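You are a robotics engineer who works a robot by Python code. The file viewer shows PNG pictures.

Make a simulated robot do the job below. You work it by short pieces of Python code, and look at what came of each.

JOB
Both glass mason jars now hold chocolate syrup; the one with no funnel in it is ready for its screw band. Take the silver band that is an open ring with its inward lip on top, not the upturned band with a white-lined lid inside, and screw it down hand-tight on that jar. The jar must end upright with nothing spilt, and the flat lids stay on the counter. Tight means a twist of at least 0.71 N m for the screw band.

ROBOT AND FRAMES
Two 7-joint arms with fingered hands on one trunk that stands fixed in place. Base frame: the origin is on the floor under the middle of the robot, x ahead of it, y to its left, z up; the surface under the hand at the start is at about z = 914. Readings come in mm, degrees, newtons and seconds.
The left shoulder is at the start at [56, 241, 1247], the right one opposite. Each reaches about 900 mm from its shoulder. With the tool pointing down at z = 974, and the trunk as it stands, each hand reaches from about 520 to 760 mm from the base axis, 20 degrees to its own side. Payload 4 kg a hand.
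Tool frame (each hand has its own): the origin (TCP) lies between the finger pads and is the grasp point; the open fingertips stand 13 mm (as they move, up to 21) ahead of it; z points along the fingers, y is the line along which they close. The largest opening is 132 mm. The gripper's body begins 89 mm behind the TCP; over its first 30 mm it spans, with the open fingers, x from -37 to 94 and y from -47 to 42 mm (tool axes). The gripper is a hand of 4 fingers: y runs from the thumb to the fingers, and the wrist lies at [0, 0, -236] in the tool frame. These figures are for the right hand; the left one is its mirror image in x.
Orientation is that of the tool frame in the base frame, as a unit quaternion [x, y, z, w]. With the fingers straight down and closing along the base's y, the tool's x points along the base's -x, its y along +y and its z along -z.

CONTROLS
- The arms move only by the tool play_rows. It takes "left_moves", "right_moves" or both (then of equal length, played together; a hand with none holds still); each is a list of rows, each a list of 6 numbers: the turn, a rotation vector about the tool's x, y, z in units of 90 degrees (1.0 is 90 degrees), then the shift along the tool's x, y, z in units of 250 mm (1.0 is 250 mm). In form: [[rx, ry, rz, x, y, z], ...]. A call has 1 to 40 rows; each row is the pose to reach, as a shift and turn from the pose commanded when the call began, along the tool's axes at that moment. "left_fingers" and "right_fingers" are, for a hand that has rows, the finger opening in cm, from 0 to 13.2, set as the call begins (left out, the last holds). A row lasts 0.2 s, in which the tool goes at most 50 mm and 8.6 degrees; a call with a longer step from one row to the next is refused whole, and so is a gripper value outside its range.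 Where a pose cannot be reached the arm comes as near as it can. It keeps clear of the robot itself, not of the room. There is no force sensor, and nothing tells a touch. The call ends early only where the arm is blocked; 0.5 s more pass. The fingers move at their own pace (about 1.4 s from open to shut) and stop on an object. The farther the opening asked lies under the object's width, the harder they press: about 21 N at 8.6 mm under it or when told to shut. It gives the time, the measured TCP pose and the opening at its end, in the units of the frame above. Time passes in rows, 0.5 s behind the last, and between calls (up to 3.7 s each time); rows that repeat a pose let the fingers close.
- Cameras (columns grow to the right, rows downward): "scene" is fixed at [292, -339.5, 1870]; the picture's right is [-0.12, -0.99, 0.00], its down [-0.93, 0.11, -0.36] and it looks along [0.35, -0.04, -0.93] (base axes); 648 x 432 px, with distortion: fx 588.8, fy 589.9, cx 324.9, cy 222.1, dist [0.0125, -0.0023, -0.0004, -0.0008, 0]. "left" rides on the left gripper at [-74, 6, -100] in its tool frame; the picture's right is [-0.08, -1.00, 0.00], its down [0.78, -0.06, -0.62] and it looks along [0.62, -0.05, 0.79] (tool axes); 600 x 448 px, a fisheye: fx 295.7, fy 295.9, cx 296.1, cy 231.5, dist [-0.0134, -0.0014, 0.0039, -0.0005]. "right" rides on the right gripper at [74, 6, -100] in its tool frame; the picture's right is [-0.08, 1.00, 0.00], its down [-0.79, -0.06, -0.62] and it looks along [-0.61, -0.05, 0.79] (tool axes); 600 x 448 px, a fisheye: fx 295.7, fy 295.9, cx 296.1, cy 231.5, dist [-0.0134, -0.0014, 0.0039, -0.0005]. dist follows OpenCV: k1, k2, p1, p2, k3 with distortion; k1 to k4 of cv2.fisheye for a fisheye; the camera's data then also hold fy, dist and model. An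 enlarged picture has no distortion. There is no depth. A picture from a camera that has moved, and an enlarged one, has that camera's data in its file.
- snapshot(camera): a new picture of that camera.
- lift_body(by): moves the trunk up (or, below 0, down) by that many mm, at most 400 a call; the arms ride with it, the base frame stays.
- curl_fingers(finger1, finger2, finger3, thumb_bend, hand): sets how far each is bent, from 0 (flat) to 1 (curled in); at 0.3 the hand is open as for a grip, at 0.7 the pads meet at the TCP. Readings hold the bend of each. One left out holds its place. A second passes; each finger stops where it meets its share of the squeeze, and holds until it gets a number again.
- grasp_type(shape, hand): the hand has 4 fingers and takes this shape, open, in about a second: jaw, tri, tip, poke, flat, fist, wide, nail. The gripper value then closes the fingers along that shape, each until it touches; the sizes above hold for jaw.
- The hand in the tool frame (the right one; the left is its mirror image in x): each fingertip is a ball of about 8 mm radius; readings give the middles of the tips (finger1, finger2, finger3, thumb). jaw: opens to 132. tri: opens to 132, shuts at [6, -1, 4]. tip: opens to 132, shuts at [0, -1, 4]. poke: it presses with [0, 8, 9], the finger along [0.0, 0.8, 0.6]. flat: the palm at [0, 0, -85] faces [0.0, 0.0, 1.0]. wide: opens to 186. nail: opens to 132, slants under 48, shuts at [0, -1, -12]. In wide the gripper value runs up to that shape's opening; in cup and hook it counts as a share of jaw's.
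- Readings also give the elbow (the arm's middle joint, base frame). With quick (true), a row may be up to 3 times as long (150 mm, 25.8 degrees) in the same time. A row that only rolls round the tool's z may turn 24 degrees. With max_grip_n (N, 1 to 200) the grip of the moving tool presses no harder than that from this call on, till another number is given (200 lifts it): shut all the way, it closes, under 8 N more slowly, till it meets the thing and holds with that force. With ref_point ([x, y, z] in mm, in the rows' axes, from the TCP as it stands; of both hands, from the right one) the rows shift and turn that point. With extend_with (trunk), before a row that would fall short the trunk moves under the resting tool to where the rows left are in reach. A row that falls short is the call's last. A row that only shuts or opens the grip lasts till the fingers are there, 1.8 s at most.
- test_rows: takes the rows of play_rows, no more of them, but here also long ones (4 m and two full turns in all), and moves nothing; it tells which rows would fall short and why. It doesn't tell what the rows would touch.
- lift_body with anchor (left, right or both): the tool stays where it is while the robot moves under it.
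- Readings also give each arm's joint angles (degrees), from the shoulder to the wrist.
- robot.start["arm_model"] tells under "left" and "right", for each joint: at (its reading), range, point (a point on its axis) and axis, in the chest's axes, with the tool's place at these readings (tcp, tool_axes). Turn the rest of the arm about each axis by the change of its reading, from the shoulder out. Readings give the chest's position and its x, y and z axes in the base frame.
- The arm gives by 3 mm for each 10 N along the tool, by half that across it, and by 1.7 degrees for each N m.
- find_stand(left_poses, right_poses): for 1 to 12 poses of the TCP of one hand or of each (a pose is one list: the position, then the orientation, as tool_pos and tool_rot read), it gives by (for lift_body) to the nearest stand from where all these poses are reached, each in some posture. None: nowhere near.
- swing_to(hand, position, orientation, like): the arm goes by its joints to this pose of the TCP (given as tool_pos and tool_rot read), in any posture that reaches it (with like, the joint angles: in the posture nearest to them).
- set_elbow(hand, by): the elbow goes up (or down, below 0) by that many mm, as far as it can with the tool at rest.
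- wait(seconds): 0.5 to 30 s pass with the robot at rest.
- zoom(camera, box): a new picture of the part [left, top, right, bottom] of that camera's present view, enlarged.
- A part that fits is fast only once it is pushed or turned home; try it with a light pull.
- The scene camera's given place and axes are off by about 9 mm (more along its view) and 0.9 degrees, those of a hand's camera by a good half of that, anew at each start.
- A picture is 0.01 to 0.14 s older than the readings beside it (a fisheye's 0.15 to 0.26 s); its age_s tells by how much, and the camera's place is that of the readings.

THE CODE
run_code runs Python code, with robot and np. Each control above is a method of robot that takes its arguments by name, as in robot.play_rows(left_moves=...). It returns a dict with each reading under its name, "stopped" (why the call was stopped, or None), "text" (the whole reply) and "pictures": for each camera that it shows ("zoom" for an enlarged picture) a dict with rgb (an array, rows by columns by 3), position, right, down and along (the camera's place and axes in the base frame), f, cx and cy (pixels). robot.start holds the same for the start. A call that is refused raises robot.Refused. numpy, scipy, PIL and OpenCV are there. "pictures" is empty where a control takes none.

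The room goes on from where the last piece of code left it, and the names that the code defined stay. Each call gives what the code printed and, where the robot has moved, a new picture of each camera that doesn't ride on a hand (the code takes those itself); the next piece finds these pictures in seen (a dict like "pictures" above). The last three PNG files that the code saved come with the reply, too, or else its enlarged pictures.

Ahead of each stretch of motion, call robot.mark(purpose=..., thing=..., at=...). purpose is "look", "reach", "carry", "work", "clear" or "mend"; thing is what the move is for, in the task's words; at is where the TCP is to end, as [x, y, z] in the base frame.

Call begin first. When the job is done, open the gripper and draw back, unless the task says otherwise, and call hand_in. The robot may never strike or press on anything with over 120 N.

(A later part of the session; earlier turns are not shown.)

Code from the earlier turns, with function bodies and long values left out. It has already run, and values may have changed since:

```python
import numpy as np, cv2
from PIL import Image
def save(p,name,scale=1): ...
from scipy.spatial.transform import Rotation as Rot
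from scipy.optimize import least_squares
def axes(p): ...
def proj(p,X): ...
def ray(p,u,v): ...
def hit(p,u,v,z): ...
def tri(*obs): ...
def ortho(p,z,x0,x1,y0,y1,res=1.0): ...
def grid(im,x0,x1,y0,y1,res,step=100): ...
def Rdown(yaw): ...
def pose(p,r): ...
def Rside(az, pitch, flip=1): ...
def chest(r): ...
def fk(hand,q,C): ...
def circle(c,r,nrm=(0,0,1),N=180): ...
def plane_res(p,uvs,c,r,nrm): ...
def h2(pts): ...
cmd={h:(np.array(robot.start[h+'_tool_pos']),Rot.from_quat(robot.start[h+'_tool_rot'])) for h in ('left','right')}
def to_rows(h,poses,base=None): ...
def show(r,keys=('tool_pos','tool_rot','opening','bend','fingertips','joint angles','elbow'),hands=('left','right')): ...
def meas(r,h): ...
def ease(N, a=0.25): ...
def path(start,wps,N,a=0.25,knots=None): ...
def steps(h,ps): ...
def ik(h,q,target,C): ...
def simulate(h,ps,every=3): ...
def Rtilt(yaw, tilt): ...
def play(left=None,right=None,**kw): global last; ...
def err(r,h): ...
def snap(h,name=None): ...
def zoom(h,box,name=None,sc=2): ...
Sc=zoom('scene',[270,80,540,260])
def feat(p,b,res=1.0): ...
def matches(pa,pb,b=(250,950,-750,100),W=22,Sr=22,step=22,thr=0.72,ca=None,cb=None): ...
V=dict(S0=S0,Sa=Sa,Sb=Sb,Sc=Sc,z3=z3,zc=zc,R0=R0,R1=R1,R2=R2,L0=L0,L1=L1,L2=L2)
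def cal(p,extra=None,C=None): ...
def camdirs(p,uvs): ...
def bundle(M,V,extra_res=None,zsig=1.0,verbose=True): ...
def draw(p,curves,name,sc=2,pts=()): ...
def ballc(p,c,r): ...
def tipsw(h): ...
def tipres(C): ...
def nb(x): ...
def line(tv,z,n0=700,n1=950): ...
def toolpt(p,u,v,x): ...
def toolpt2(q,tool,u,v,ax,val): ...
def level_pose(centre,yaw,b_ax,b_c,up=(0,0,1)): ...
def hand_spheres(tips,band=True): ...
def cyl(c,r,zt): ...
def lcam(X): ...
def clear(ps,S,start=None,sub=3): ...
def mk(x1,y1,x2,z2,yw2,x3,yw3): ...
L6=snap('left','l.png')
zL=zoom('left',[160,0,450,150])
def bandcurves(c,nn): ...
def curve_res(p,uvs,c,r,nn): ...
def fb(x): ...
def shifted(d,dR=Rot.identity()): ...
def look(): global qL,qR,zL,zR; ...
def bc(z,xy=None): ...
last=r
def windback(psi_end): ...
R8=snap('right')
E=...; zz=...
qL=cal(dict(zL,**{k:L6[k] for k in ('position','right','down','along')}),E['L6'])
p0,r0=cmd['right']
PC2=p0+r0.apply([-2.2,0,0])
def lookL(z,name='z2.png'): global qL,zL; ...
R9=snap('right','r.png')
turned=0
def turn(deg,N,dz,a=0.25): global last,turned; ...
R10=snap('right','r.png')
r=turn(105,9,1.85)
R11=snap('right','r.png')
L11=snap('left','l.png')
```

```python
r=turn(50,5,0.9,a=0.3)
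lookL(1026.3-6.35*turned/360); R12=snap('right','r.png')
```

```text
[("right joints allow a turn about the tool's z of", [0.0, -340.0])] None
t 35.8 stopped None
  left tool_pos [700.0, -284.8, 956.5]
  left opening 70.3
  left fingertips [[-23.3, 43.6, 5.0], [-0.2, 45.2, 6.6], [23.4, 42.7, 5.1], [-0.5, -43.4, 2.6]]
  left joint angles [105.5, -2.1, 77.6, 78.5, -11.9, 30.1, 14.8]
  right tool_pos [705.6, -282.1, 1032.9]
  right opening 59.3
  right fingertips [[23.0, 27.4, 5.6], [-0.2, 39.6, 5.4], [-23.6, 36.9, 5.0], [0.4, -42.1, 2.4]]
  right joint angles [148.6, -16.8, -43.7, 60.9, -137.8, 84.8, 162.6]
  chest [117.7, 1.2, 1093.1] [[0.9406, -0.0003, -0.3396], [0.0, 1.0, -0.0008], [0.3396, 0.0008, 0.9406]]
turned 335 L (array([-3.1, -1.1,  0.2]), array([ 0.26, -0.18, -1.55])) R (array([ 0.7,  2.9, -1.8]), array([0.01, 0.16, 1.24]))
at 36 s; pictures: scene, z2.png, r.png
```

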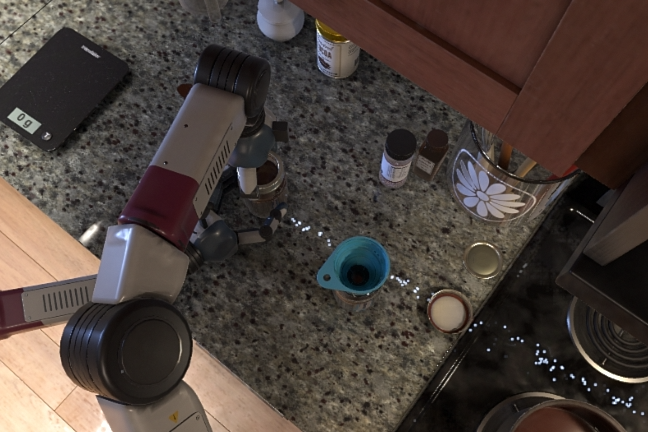

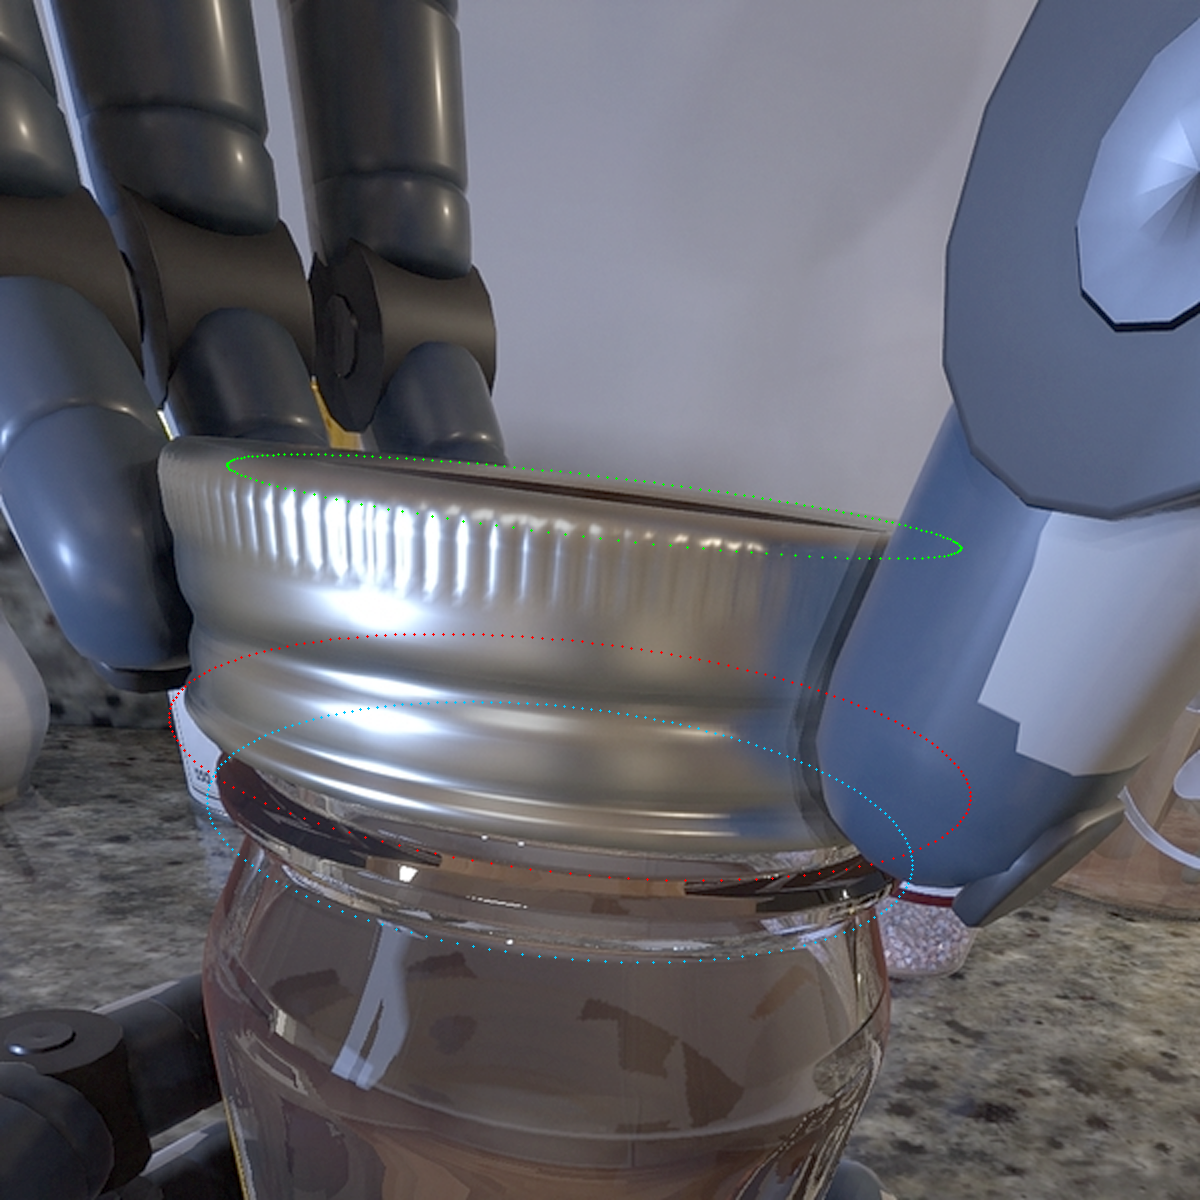

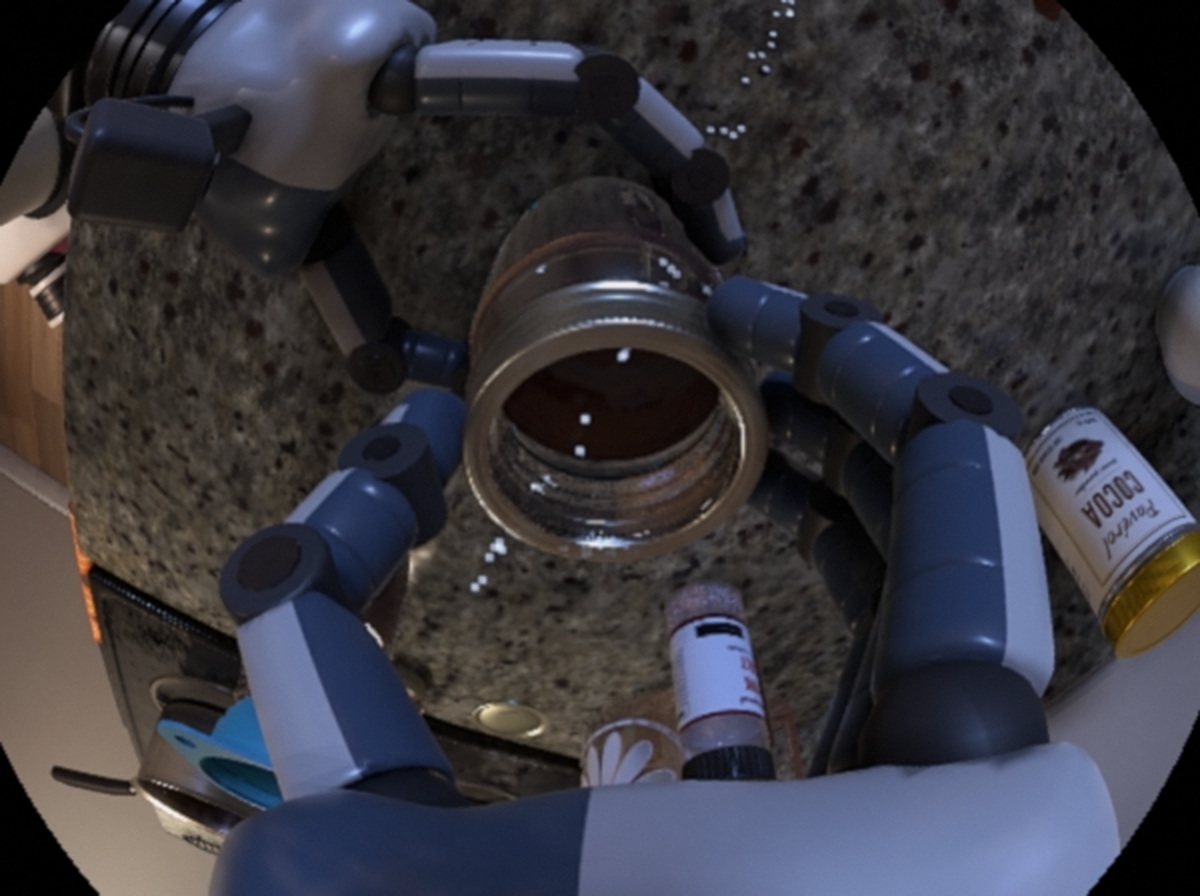

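```python
L12=snap('left')
def br(p): return np.clip(255*(p['rgb']/255.)**0.6,0,255).astype(np.uint8)
a=np.hstack([br(L11)[0:380,130:470],br(L12)[0:380,130:470]]); Image.fromarray(cv2.resize(a,None,fx=2.2,fy=2.2,interpolation=cv2.INTER_CUBIC)).save('a.png')
zb=zoom('left',[170,170,430,370]); qb=cal(zb,E['L6']); draw(qb,[circle([704.73,-284.74,916],35.5),circle([704.73,-284.74,985],39.2)],'z1.png')
zR=zoom('right',[205,70,405,290]); draw(cal(zR),bc(1020.8,[704.73,-284.74]),'z3.png')
print(last['left_tool_rot'],last['right_tool_rot'],last['left_bend'],last['right_bend'])
```

```text
[0.325, 0.669, -0.289, 0.603] [0.759, 0.651, -0.001, -0.001] [0.48, 0.48, 0.49, 0.5] [0.58, 0.51, 0.52, 0.5]
at 36 s; pictures: a.png, z1.png, z3.png
```

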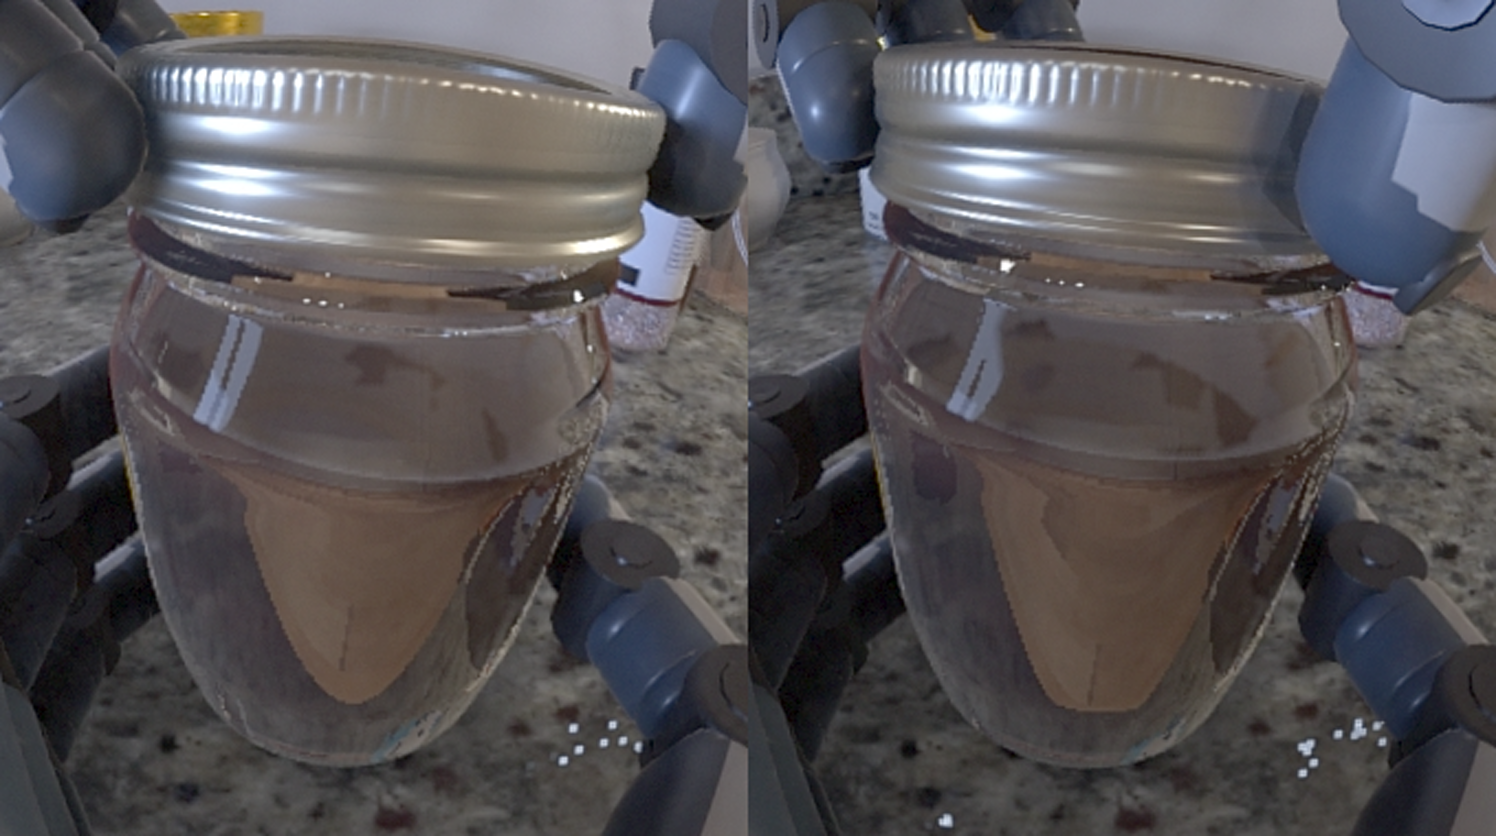

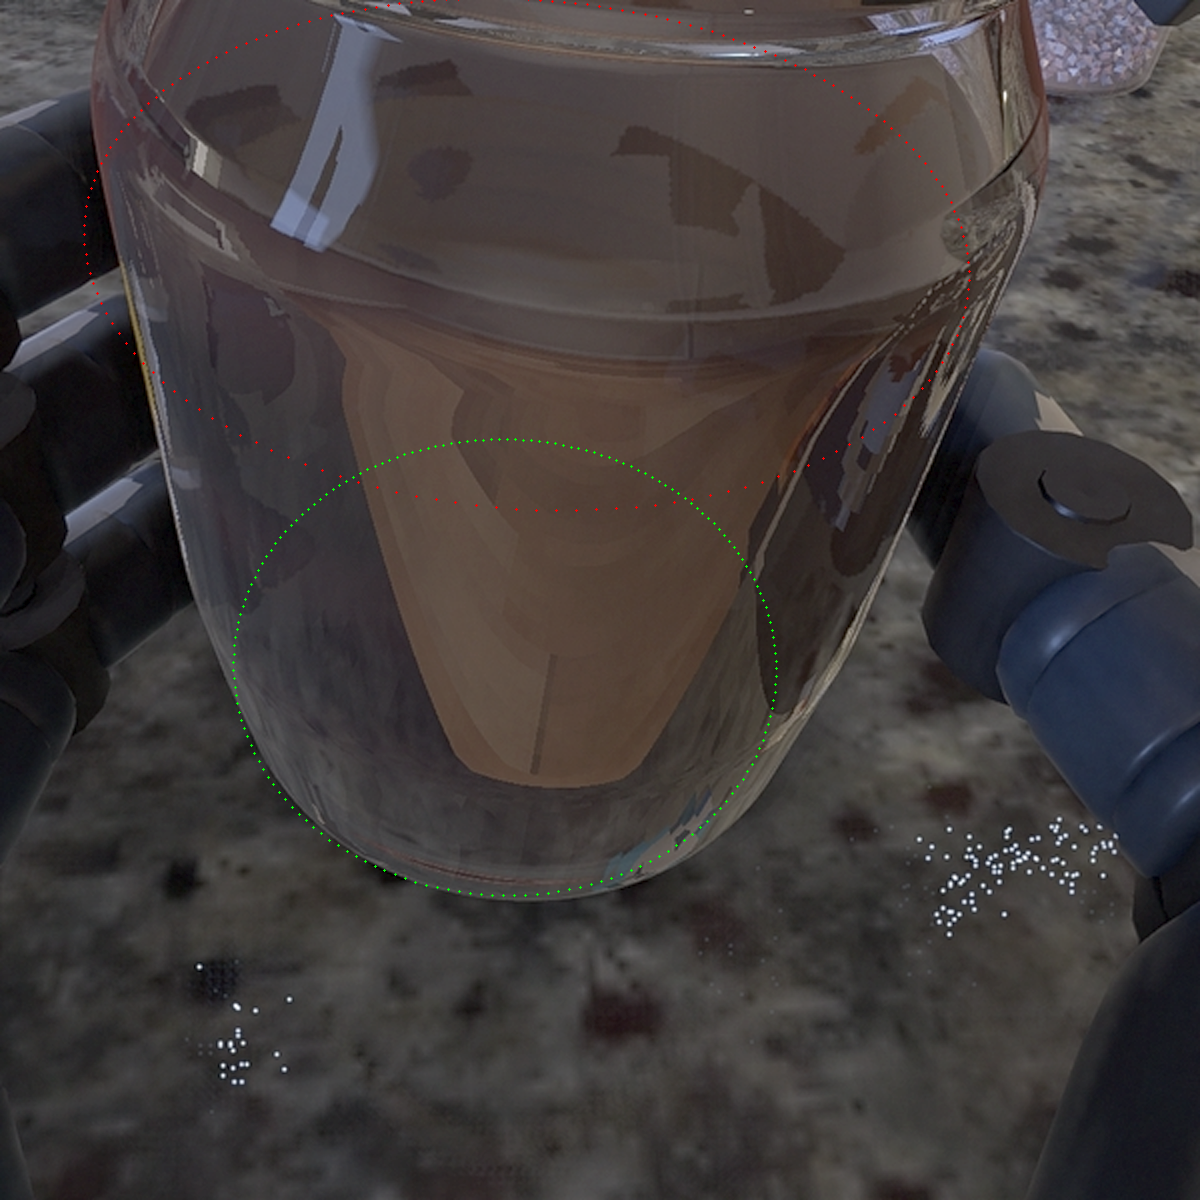

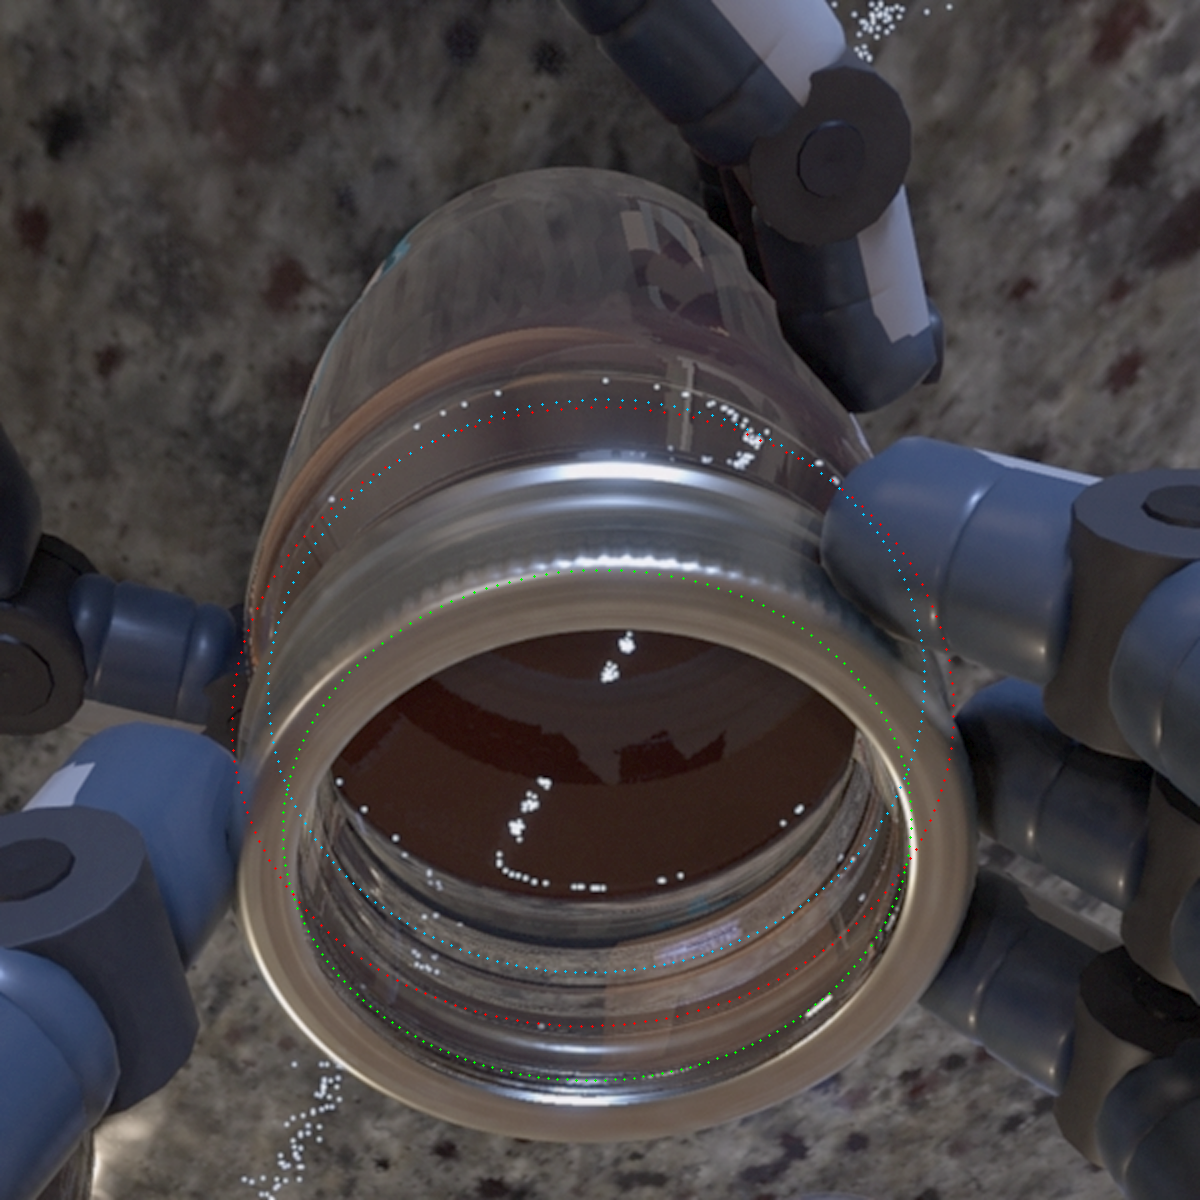

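```python
def viewpose(p,refs=('S0','Sa','Sb','Sc')):
    # true camera pose from the granite pattern, against the calibrated scene views
    V['Sc']=Sc; e=np.zeros(6)
    for it in range(2):
        obs=[]
        for a in refs:
            ca=cal(V[a]); m=matches(V[a],p,ca=ca,cb=cal(p,e),Sr=14 if it==0 else 5,step=16,W=20,b=(450,1000,-650,50))
            obs+=[(hit(ca,*x[0],914+zz),x[1]) for x in m]
        X=np.array([o[0] for o in obs]); D=camdirs(p,[o[1] for o in obs])
        def f(x):
            c=cal(p,x); w=D@axes(c); P=c['position']+w*((914+zz-c['position'][2])/w[:,2])[:,None]; return (P-X)[:,:2].ravel()
        s=least_squares(f,e,loss='cauchy',f_scale=0.4); e=s.x
    c=cal(p,e); c0=cal(p); dR=Rot.from_matrix(axes(c).T@axes(c0))
    return c,len(obs),e
A_tool=None
def trueyaw(p):
    global A_tool
    c,nobs,e=viewpose(p)
    if A_tool is None: A_tool=(R8['tool'][1].inv().as_matrix()@axes(cal(R8)).T, R8['tool'][1].inv().apply(cal(R8)['position']-R8['tool'][0]))
    Rt=Rot.from_matrix(axes(c).T@A_tool[0].T); return c['position']-Rt.apply(A_tool[1]),Rt,nobs
for nm,p,a in (('R8',R8,0),('R9',R9,0),('R10',R10,180),('R11',R11,285),('R12',R12,335)):
    P,Rt,k=trueyaw(p); print(nm,k,P.round(1),np.degrees((Rt*Rdown(235-a).inv()).as_rotvec()).round(2))
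r=robot.wait(seconds=1.0); last=r; print(err(r,'left'),err(r,'right'),r['right_joint angles'],r['right_fingertips'])
R13=snap('right'); P,Rt,k=trueyaw(R13); print('R13',k,P.round(1),np.degrees((Rt*Rdown(235-335).inv()).as_rotvec()).round(2))
```

```text
R8 381 [ 706.9 -284.3 1038.7] [-0.21 -0.16 -0.32]
R9 372 [ 705.7 -285.9 1038.4] [-0.17 -0.23  0.21]
R10 796 [ 703.2 -283.1 1035.3] [-0.43  0.36  1.6 ]
R11 581 [ 707.  -283.1 1032.8] [-0.23 -0.04  0.48]
R12 396 [ 706.9 -284.1 1033.9] [-0.04 -0.2   2.02]
(array([-3.2, -1.4,  0.3]), array([ 0.29, -0.1 , -1.58])) (array([0.4, 2.4, 0.7]), array([0.09, 0.07, 1.24])) [148.6, -16.8, -43.7, 60.9, -137.7, 84.7, 162.6] [[23.0, 27.4, 5.6], [-0.2, 39.6, 5.4], [-23.6, 36.9, 5.0], [0.4, -42.1, 2.4]]
R13 393 [ 706.7 -283.4 1033.4] [ 0.03 -0.2   1.59]
at 37 s; pictures: scene
```

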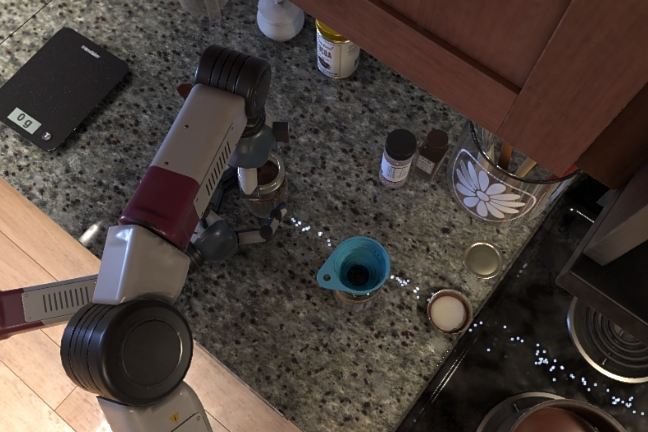

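```python
r=turn(8,3,0.0,a=0.3)
lookL(1020.8); R14=snap('right','r.png')
```

```text
[("right joints allow a turn about the tool's z of", [0.0, -350.0])] None
t 37.9 stopped None
  left tool_pos [700.8, -286.7, 956.6]
  left opening 70.2
  left fingertips [[-23.3, 43.9, 5.8], [0.5, 44.3, 6.2], [23.4, 42.7, 5.1], [-0.5, -43.4, 2.6]]
  left joint angles [105.6, -2.2, 77.5, 78.4, -12.0, 30.2, 14.6]
  right tool_pos [705.8, -282.6, 1035.8]
  right opening 57.4
  right fingertips [[22.9, 25.6, 4.7], [-0.3, 39.4, 5.1], [-22.9, 40.0, 6.3], [0.0, -41.1, 2.4]]
  right joint angles [148.7, -17.1, -43.7, 61.2, -137.6, 84.4, 170.6]
  chest [117.5, -0.8, 1092.5] [[0.9409, -0.0001, -0.3387], [0.0, 1.0, -0.0004], [0.3387, 0.0003, 0.9409]]
turned 343 L (array([-2.3, -3. ,  0.3]), array([ 0.48, -0.46, -1.57])) R (array([0.9, 2.4, 1. ]), array([-0.21, -0.29,  1.42]))
at 38 s; pictures: scene, z2.png, r.png
```

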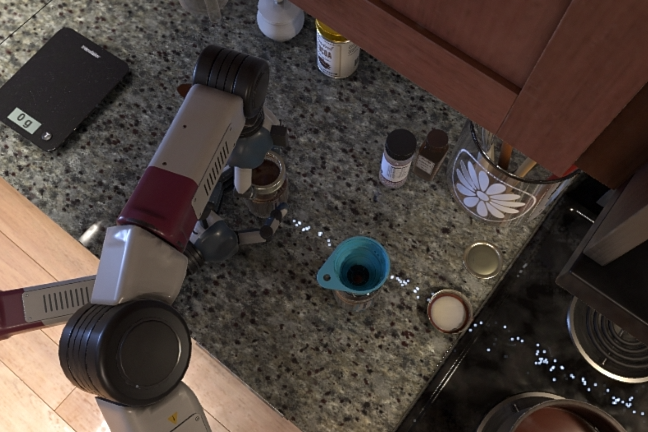

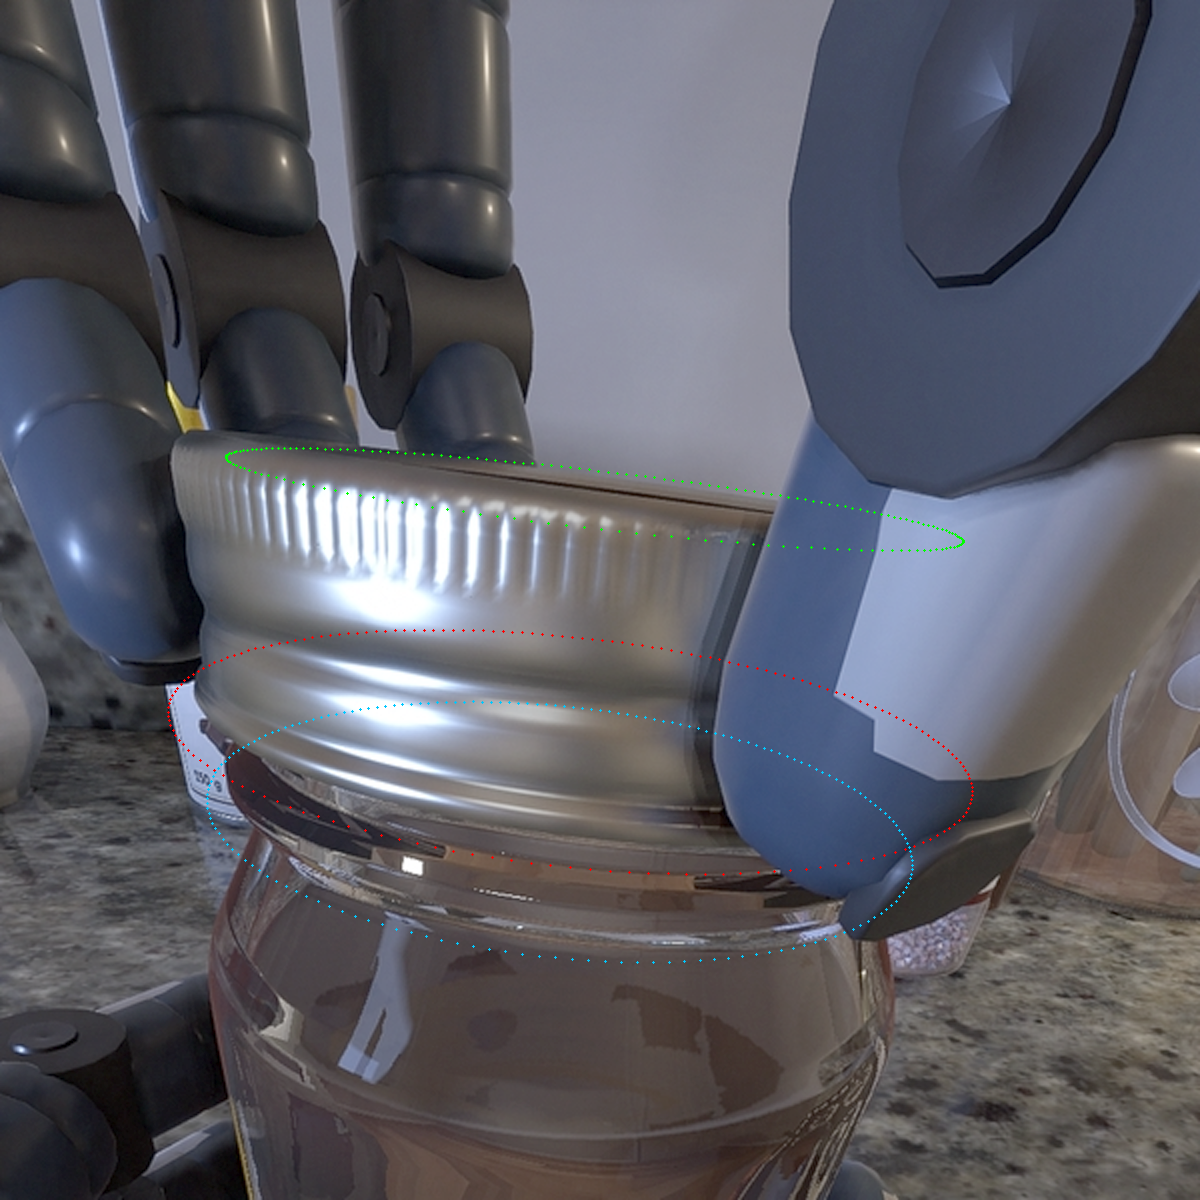

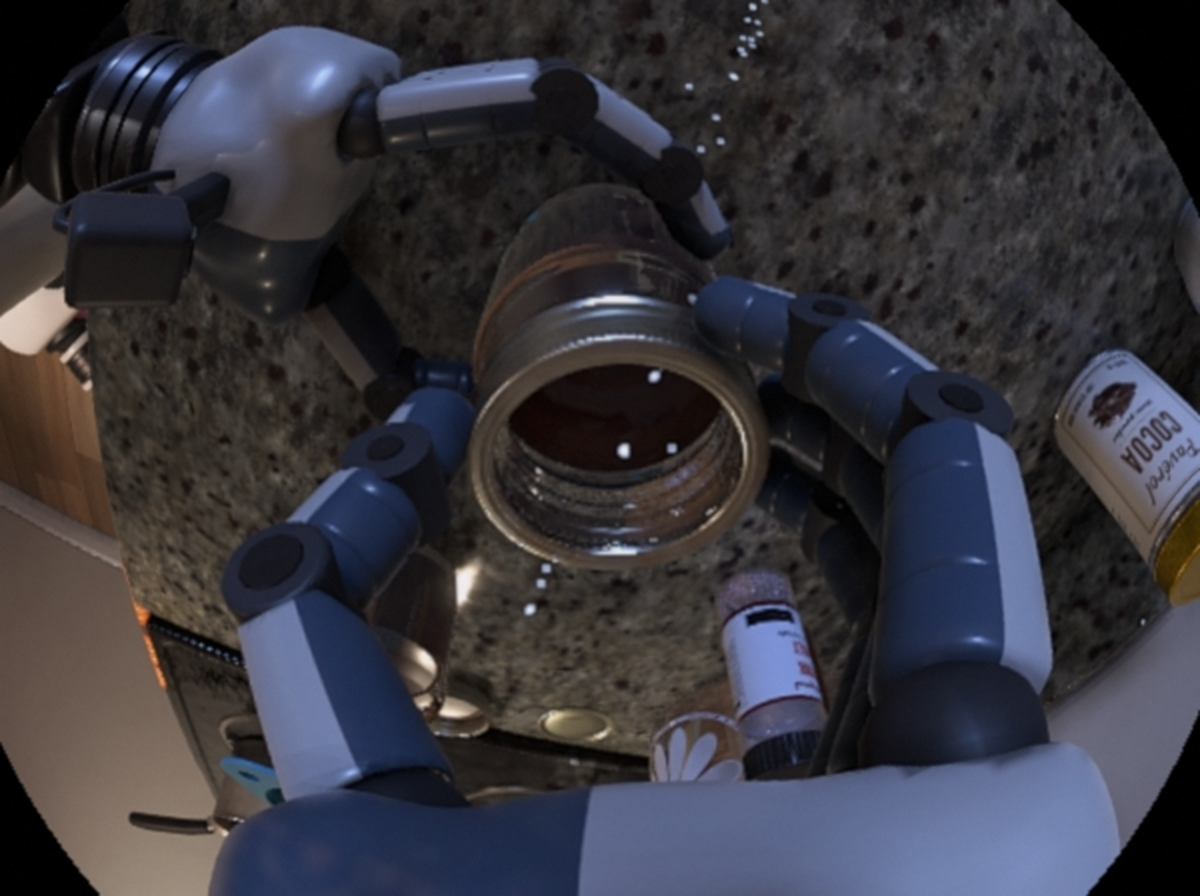

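```python
L14=snap('left','l.png')
cR,k,eR=viewpose(R14); cL,k2,eL=viewpose(L14); print(k,eR.round(2),k2,eL.round(2))
P,Rt,k=trueyaw(R14); print('R14',P.round(1),np.degrees((Rt*Rdown(235-343).inv()).as_rotvec()).round(2))
zR=zoom('right',[205,70,405,290]); R15=snap('right'); P,Rt,k=trueyaw(R15); print('R15',P.round(1),np.degrees((Rt*Rdown(235-343).inv()).as_rotvec()).round(2))
qR=cal(zR,eR); draw(qR,[],'z1.png')
zb=zoom('left',[160,0,450,370]); qb=cal(zb,eL); draw(qb,[],'z2.png')
```

```text
377 [-0.07  0.24 -0.58 -0.63 -0.23  1.14] 341 [ 0.11 -0.12  0.17  0.13  0.11 -0.61]
R14 [ 706.7 -282.7 1033.9] [-0.14 -0.29  1.9 ]
R15 [ 706.7 -282.7 1033.9] [-0.14 -0.29  1.9 ]
at 38 s; pictures: l.png, z1.png, z2.png
```

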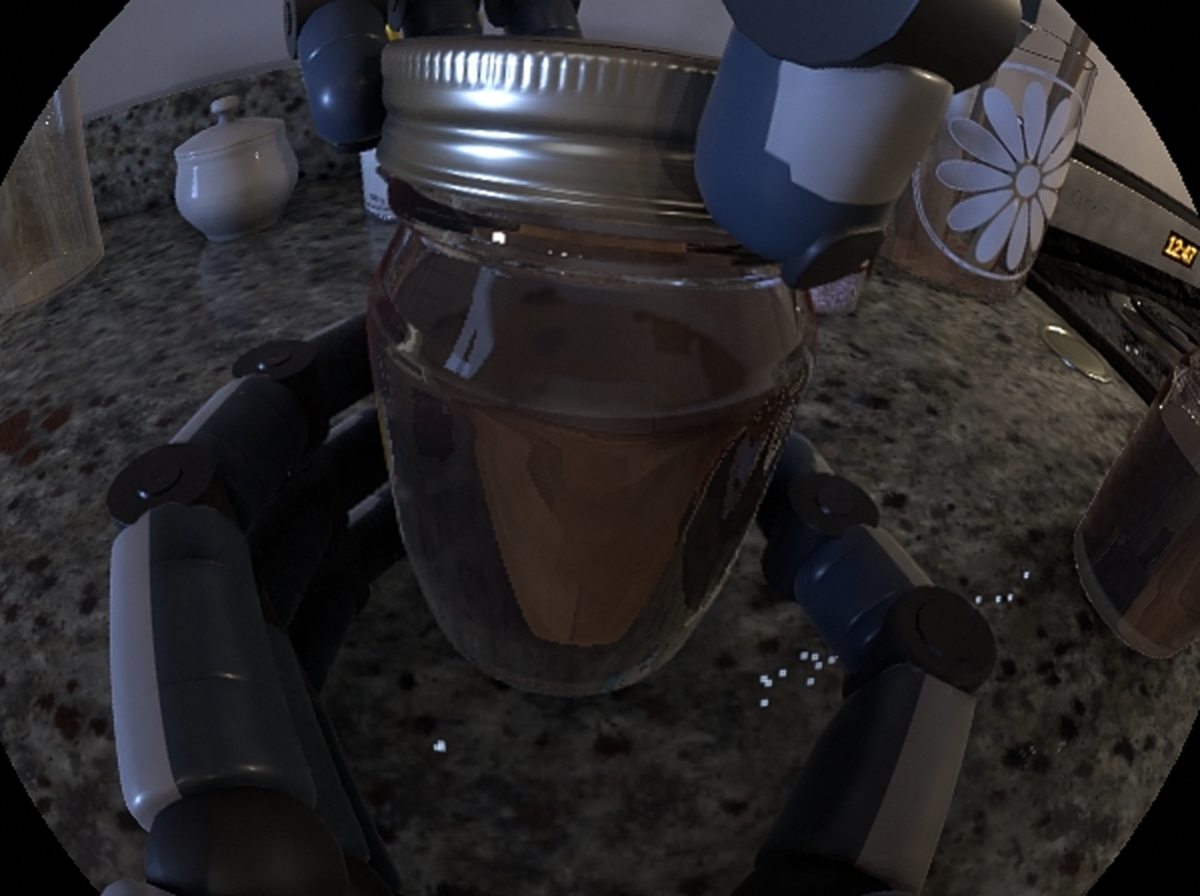

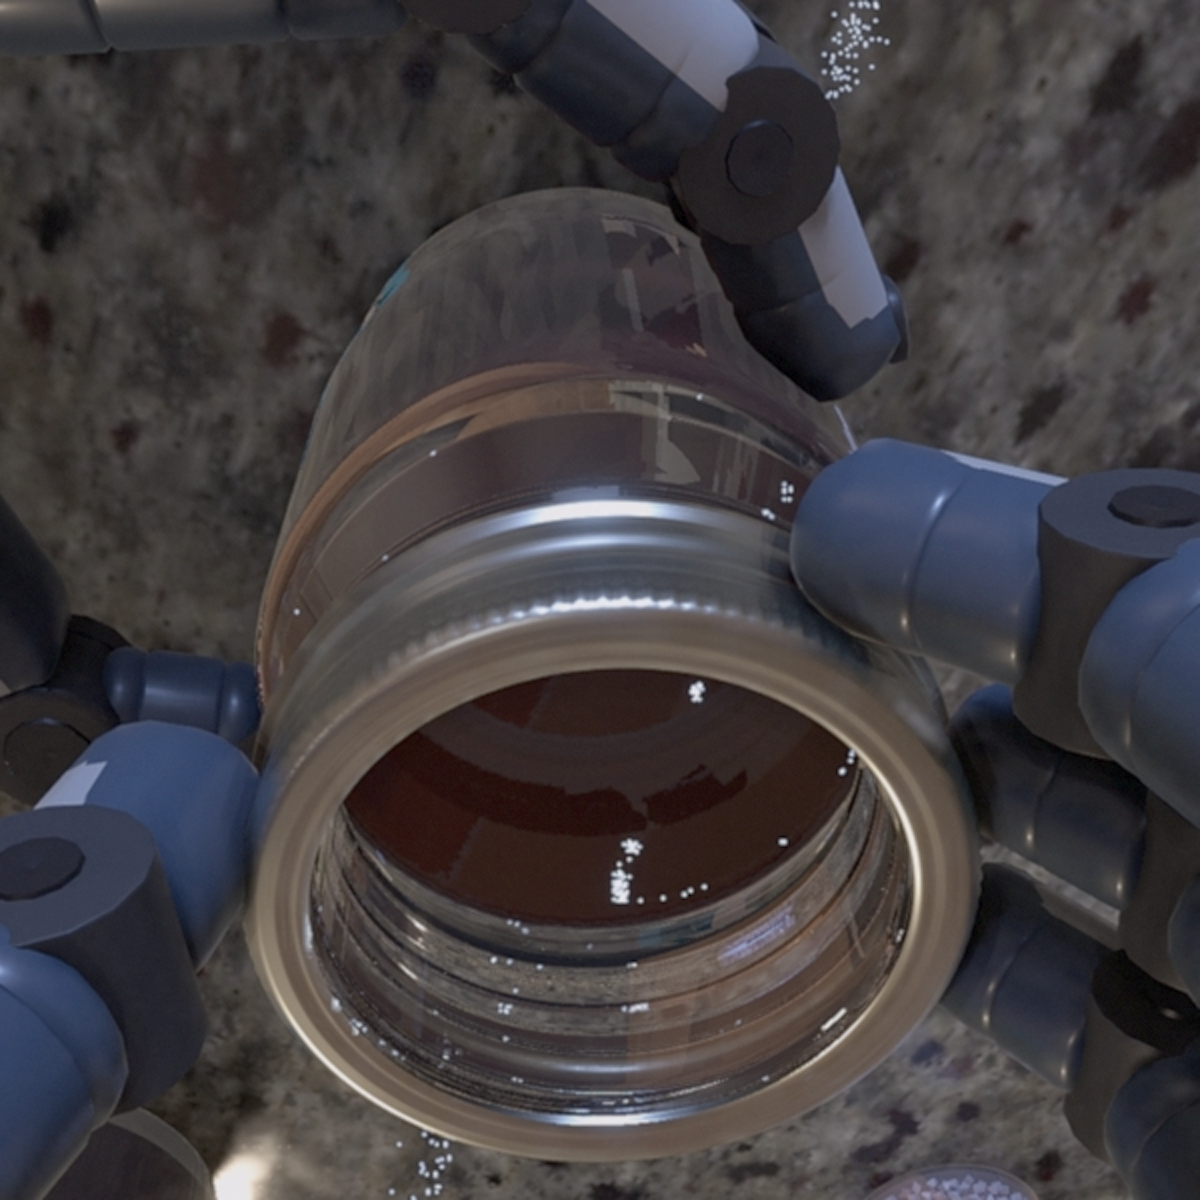

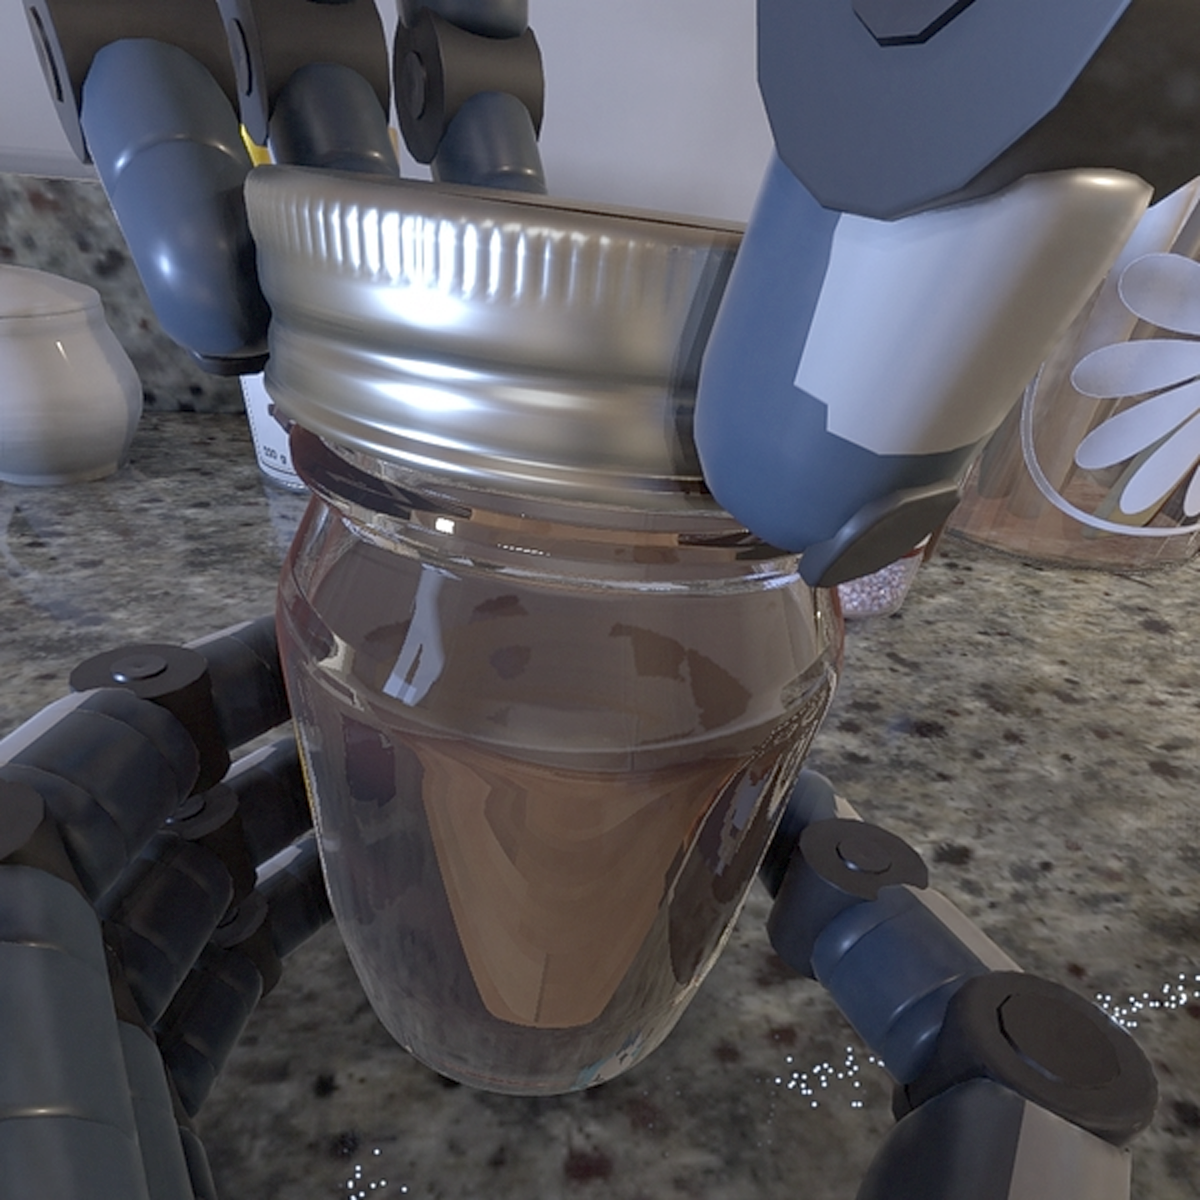

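```python
bi=np.array(h2([(306,920),(325,830),(390,745),(490,688),(620,668),(740,690),(840,745),(895,815),(914,890),(895,985),(830,1060),(730,1103),(610,1117),(490,1098),(390,1045),(328,985)]))
baseR=np.array(h2([(410,255),(480,207),(570,187),(650,198)])); baseL=np.array(h2([(400,1052),(460,1084),(530,1096),(600,1080),(660,1045)]))
beadL=np.array(h2([(291,440),(310,492),(400,548),(520,578),(650,592),(760,590)]))
def fj(x):
    nn=nb(x[3:5]); top=x[:3]
    return np.r_[curve_res(qR,bi,top,28.7,nn),curve_res(qR,baseR,top-nn*122,x[5],nn),curve_res(qb,baseL,top-nn*122,x[5],nn),curve_res(qb,beadL,top-nn*24.5,34.4,nn)]
s=least_squares(fj,[704,-291,1039,0,0,36]); nn=nb(s.x[3:5]); print(s.x[:3].round(1),np.degrees(s.x[3:5]).round(1),s.x[5],s.fun.round(1),'base',(s.x[:3]-nn*124).round(1),'mid',(s.x[:3]-nn*81).round(1))
JT=s.x[:3]; JN=nn
```

```text
[ 702.9 -292.1 1038.4] [-0.4 -2.4] 36.206837908723536 [ 0.3 -0.1 -0.   0.  -0.3 -0.6 -0.5 -0.3  0.1  1.   1.2  0.3 -0.5 -0.9
 -0.9  0.  -0.1 -0.5 -0.8 -0.6  1.2  0.4  0.2 -0.4  0.6  1.6 -0.   0.3
  0.1  0.2  0.8] base [ 703.7 -286.9  914.5] mid [ 703.4 -288.7  957.5]
at 38 s; pictures: none, as the robot has not moved
```

```python
p0,r0=cmd['right']; rz=lambda a: r0*Rot.from_euler('z',a,degrees=True)
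pr=[(p0+[0.3,1.5,0],rz(-1.5)),(p0+[0.9,4.5,-0.3],rz(-2)),(p0+[1.3,7,-0.5],rz(-2))]
robot.mark(purpose='mend',thing='the jar with no funnel',at=[float(v) for v in pr[-1][0]])
r=play(None,pr); show(r,keys=('tool_pos','opening','fingertips','joint angles')); print(err(r,'left'),err(r,'right'))
lookL(1021.0); R16=snap('right','r.png'); L16=snap('left','l.png')
```

```text
!! None [("right joints allow a turn about the tool's z of", [0.0, -350.0])]
t 39.0 stopped None
  left tool_pos [699.9, -284.5, 957.0]
  left opening 70.1
  left fingertips [[-23.3, 44.2, 5.2], [-0.3, 44.0, 4.8], [23.4, 42.7, 5.1], [-0.5, -43.4, 2.6]]
  left joint angles [104.9, -2.2, 77.7, 78.4, -12.2, 30.6, 15.0]
  right tool_pos [706.9, -277.7, 1033.5]
  right opening 57.3
  right fingertips [[22.9, 25.6, 4.7], [-0.3, 39.4, 5.1], [-22.9, 40.0, 6.3], [0.0, -41.1, 2.4]]
  right joint angles [148.7, -17.0, -42.2, 61.1, -138.8, 83.7, 170.4]
  chest [117.2, -0.2, 1094.1] [[0.9423, 0.0, -0.3348], [0.0, 1.0, 0.0], [0.3348, 0.0, 0.9423]]
(array([-3.2, -0.8,  0.7]), array([ 0.02,  0.01, -0.99])) (array([ 0.7,  0.3, -0.8]), array([-0.37, -0.28,  0.56]))
at 39 s; pictures: scene, z2.png, r.png, l.png
```

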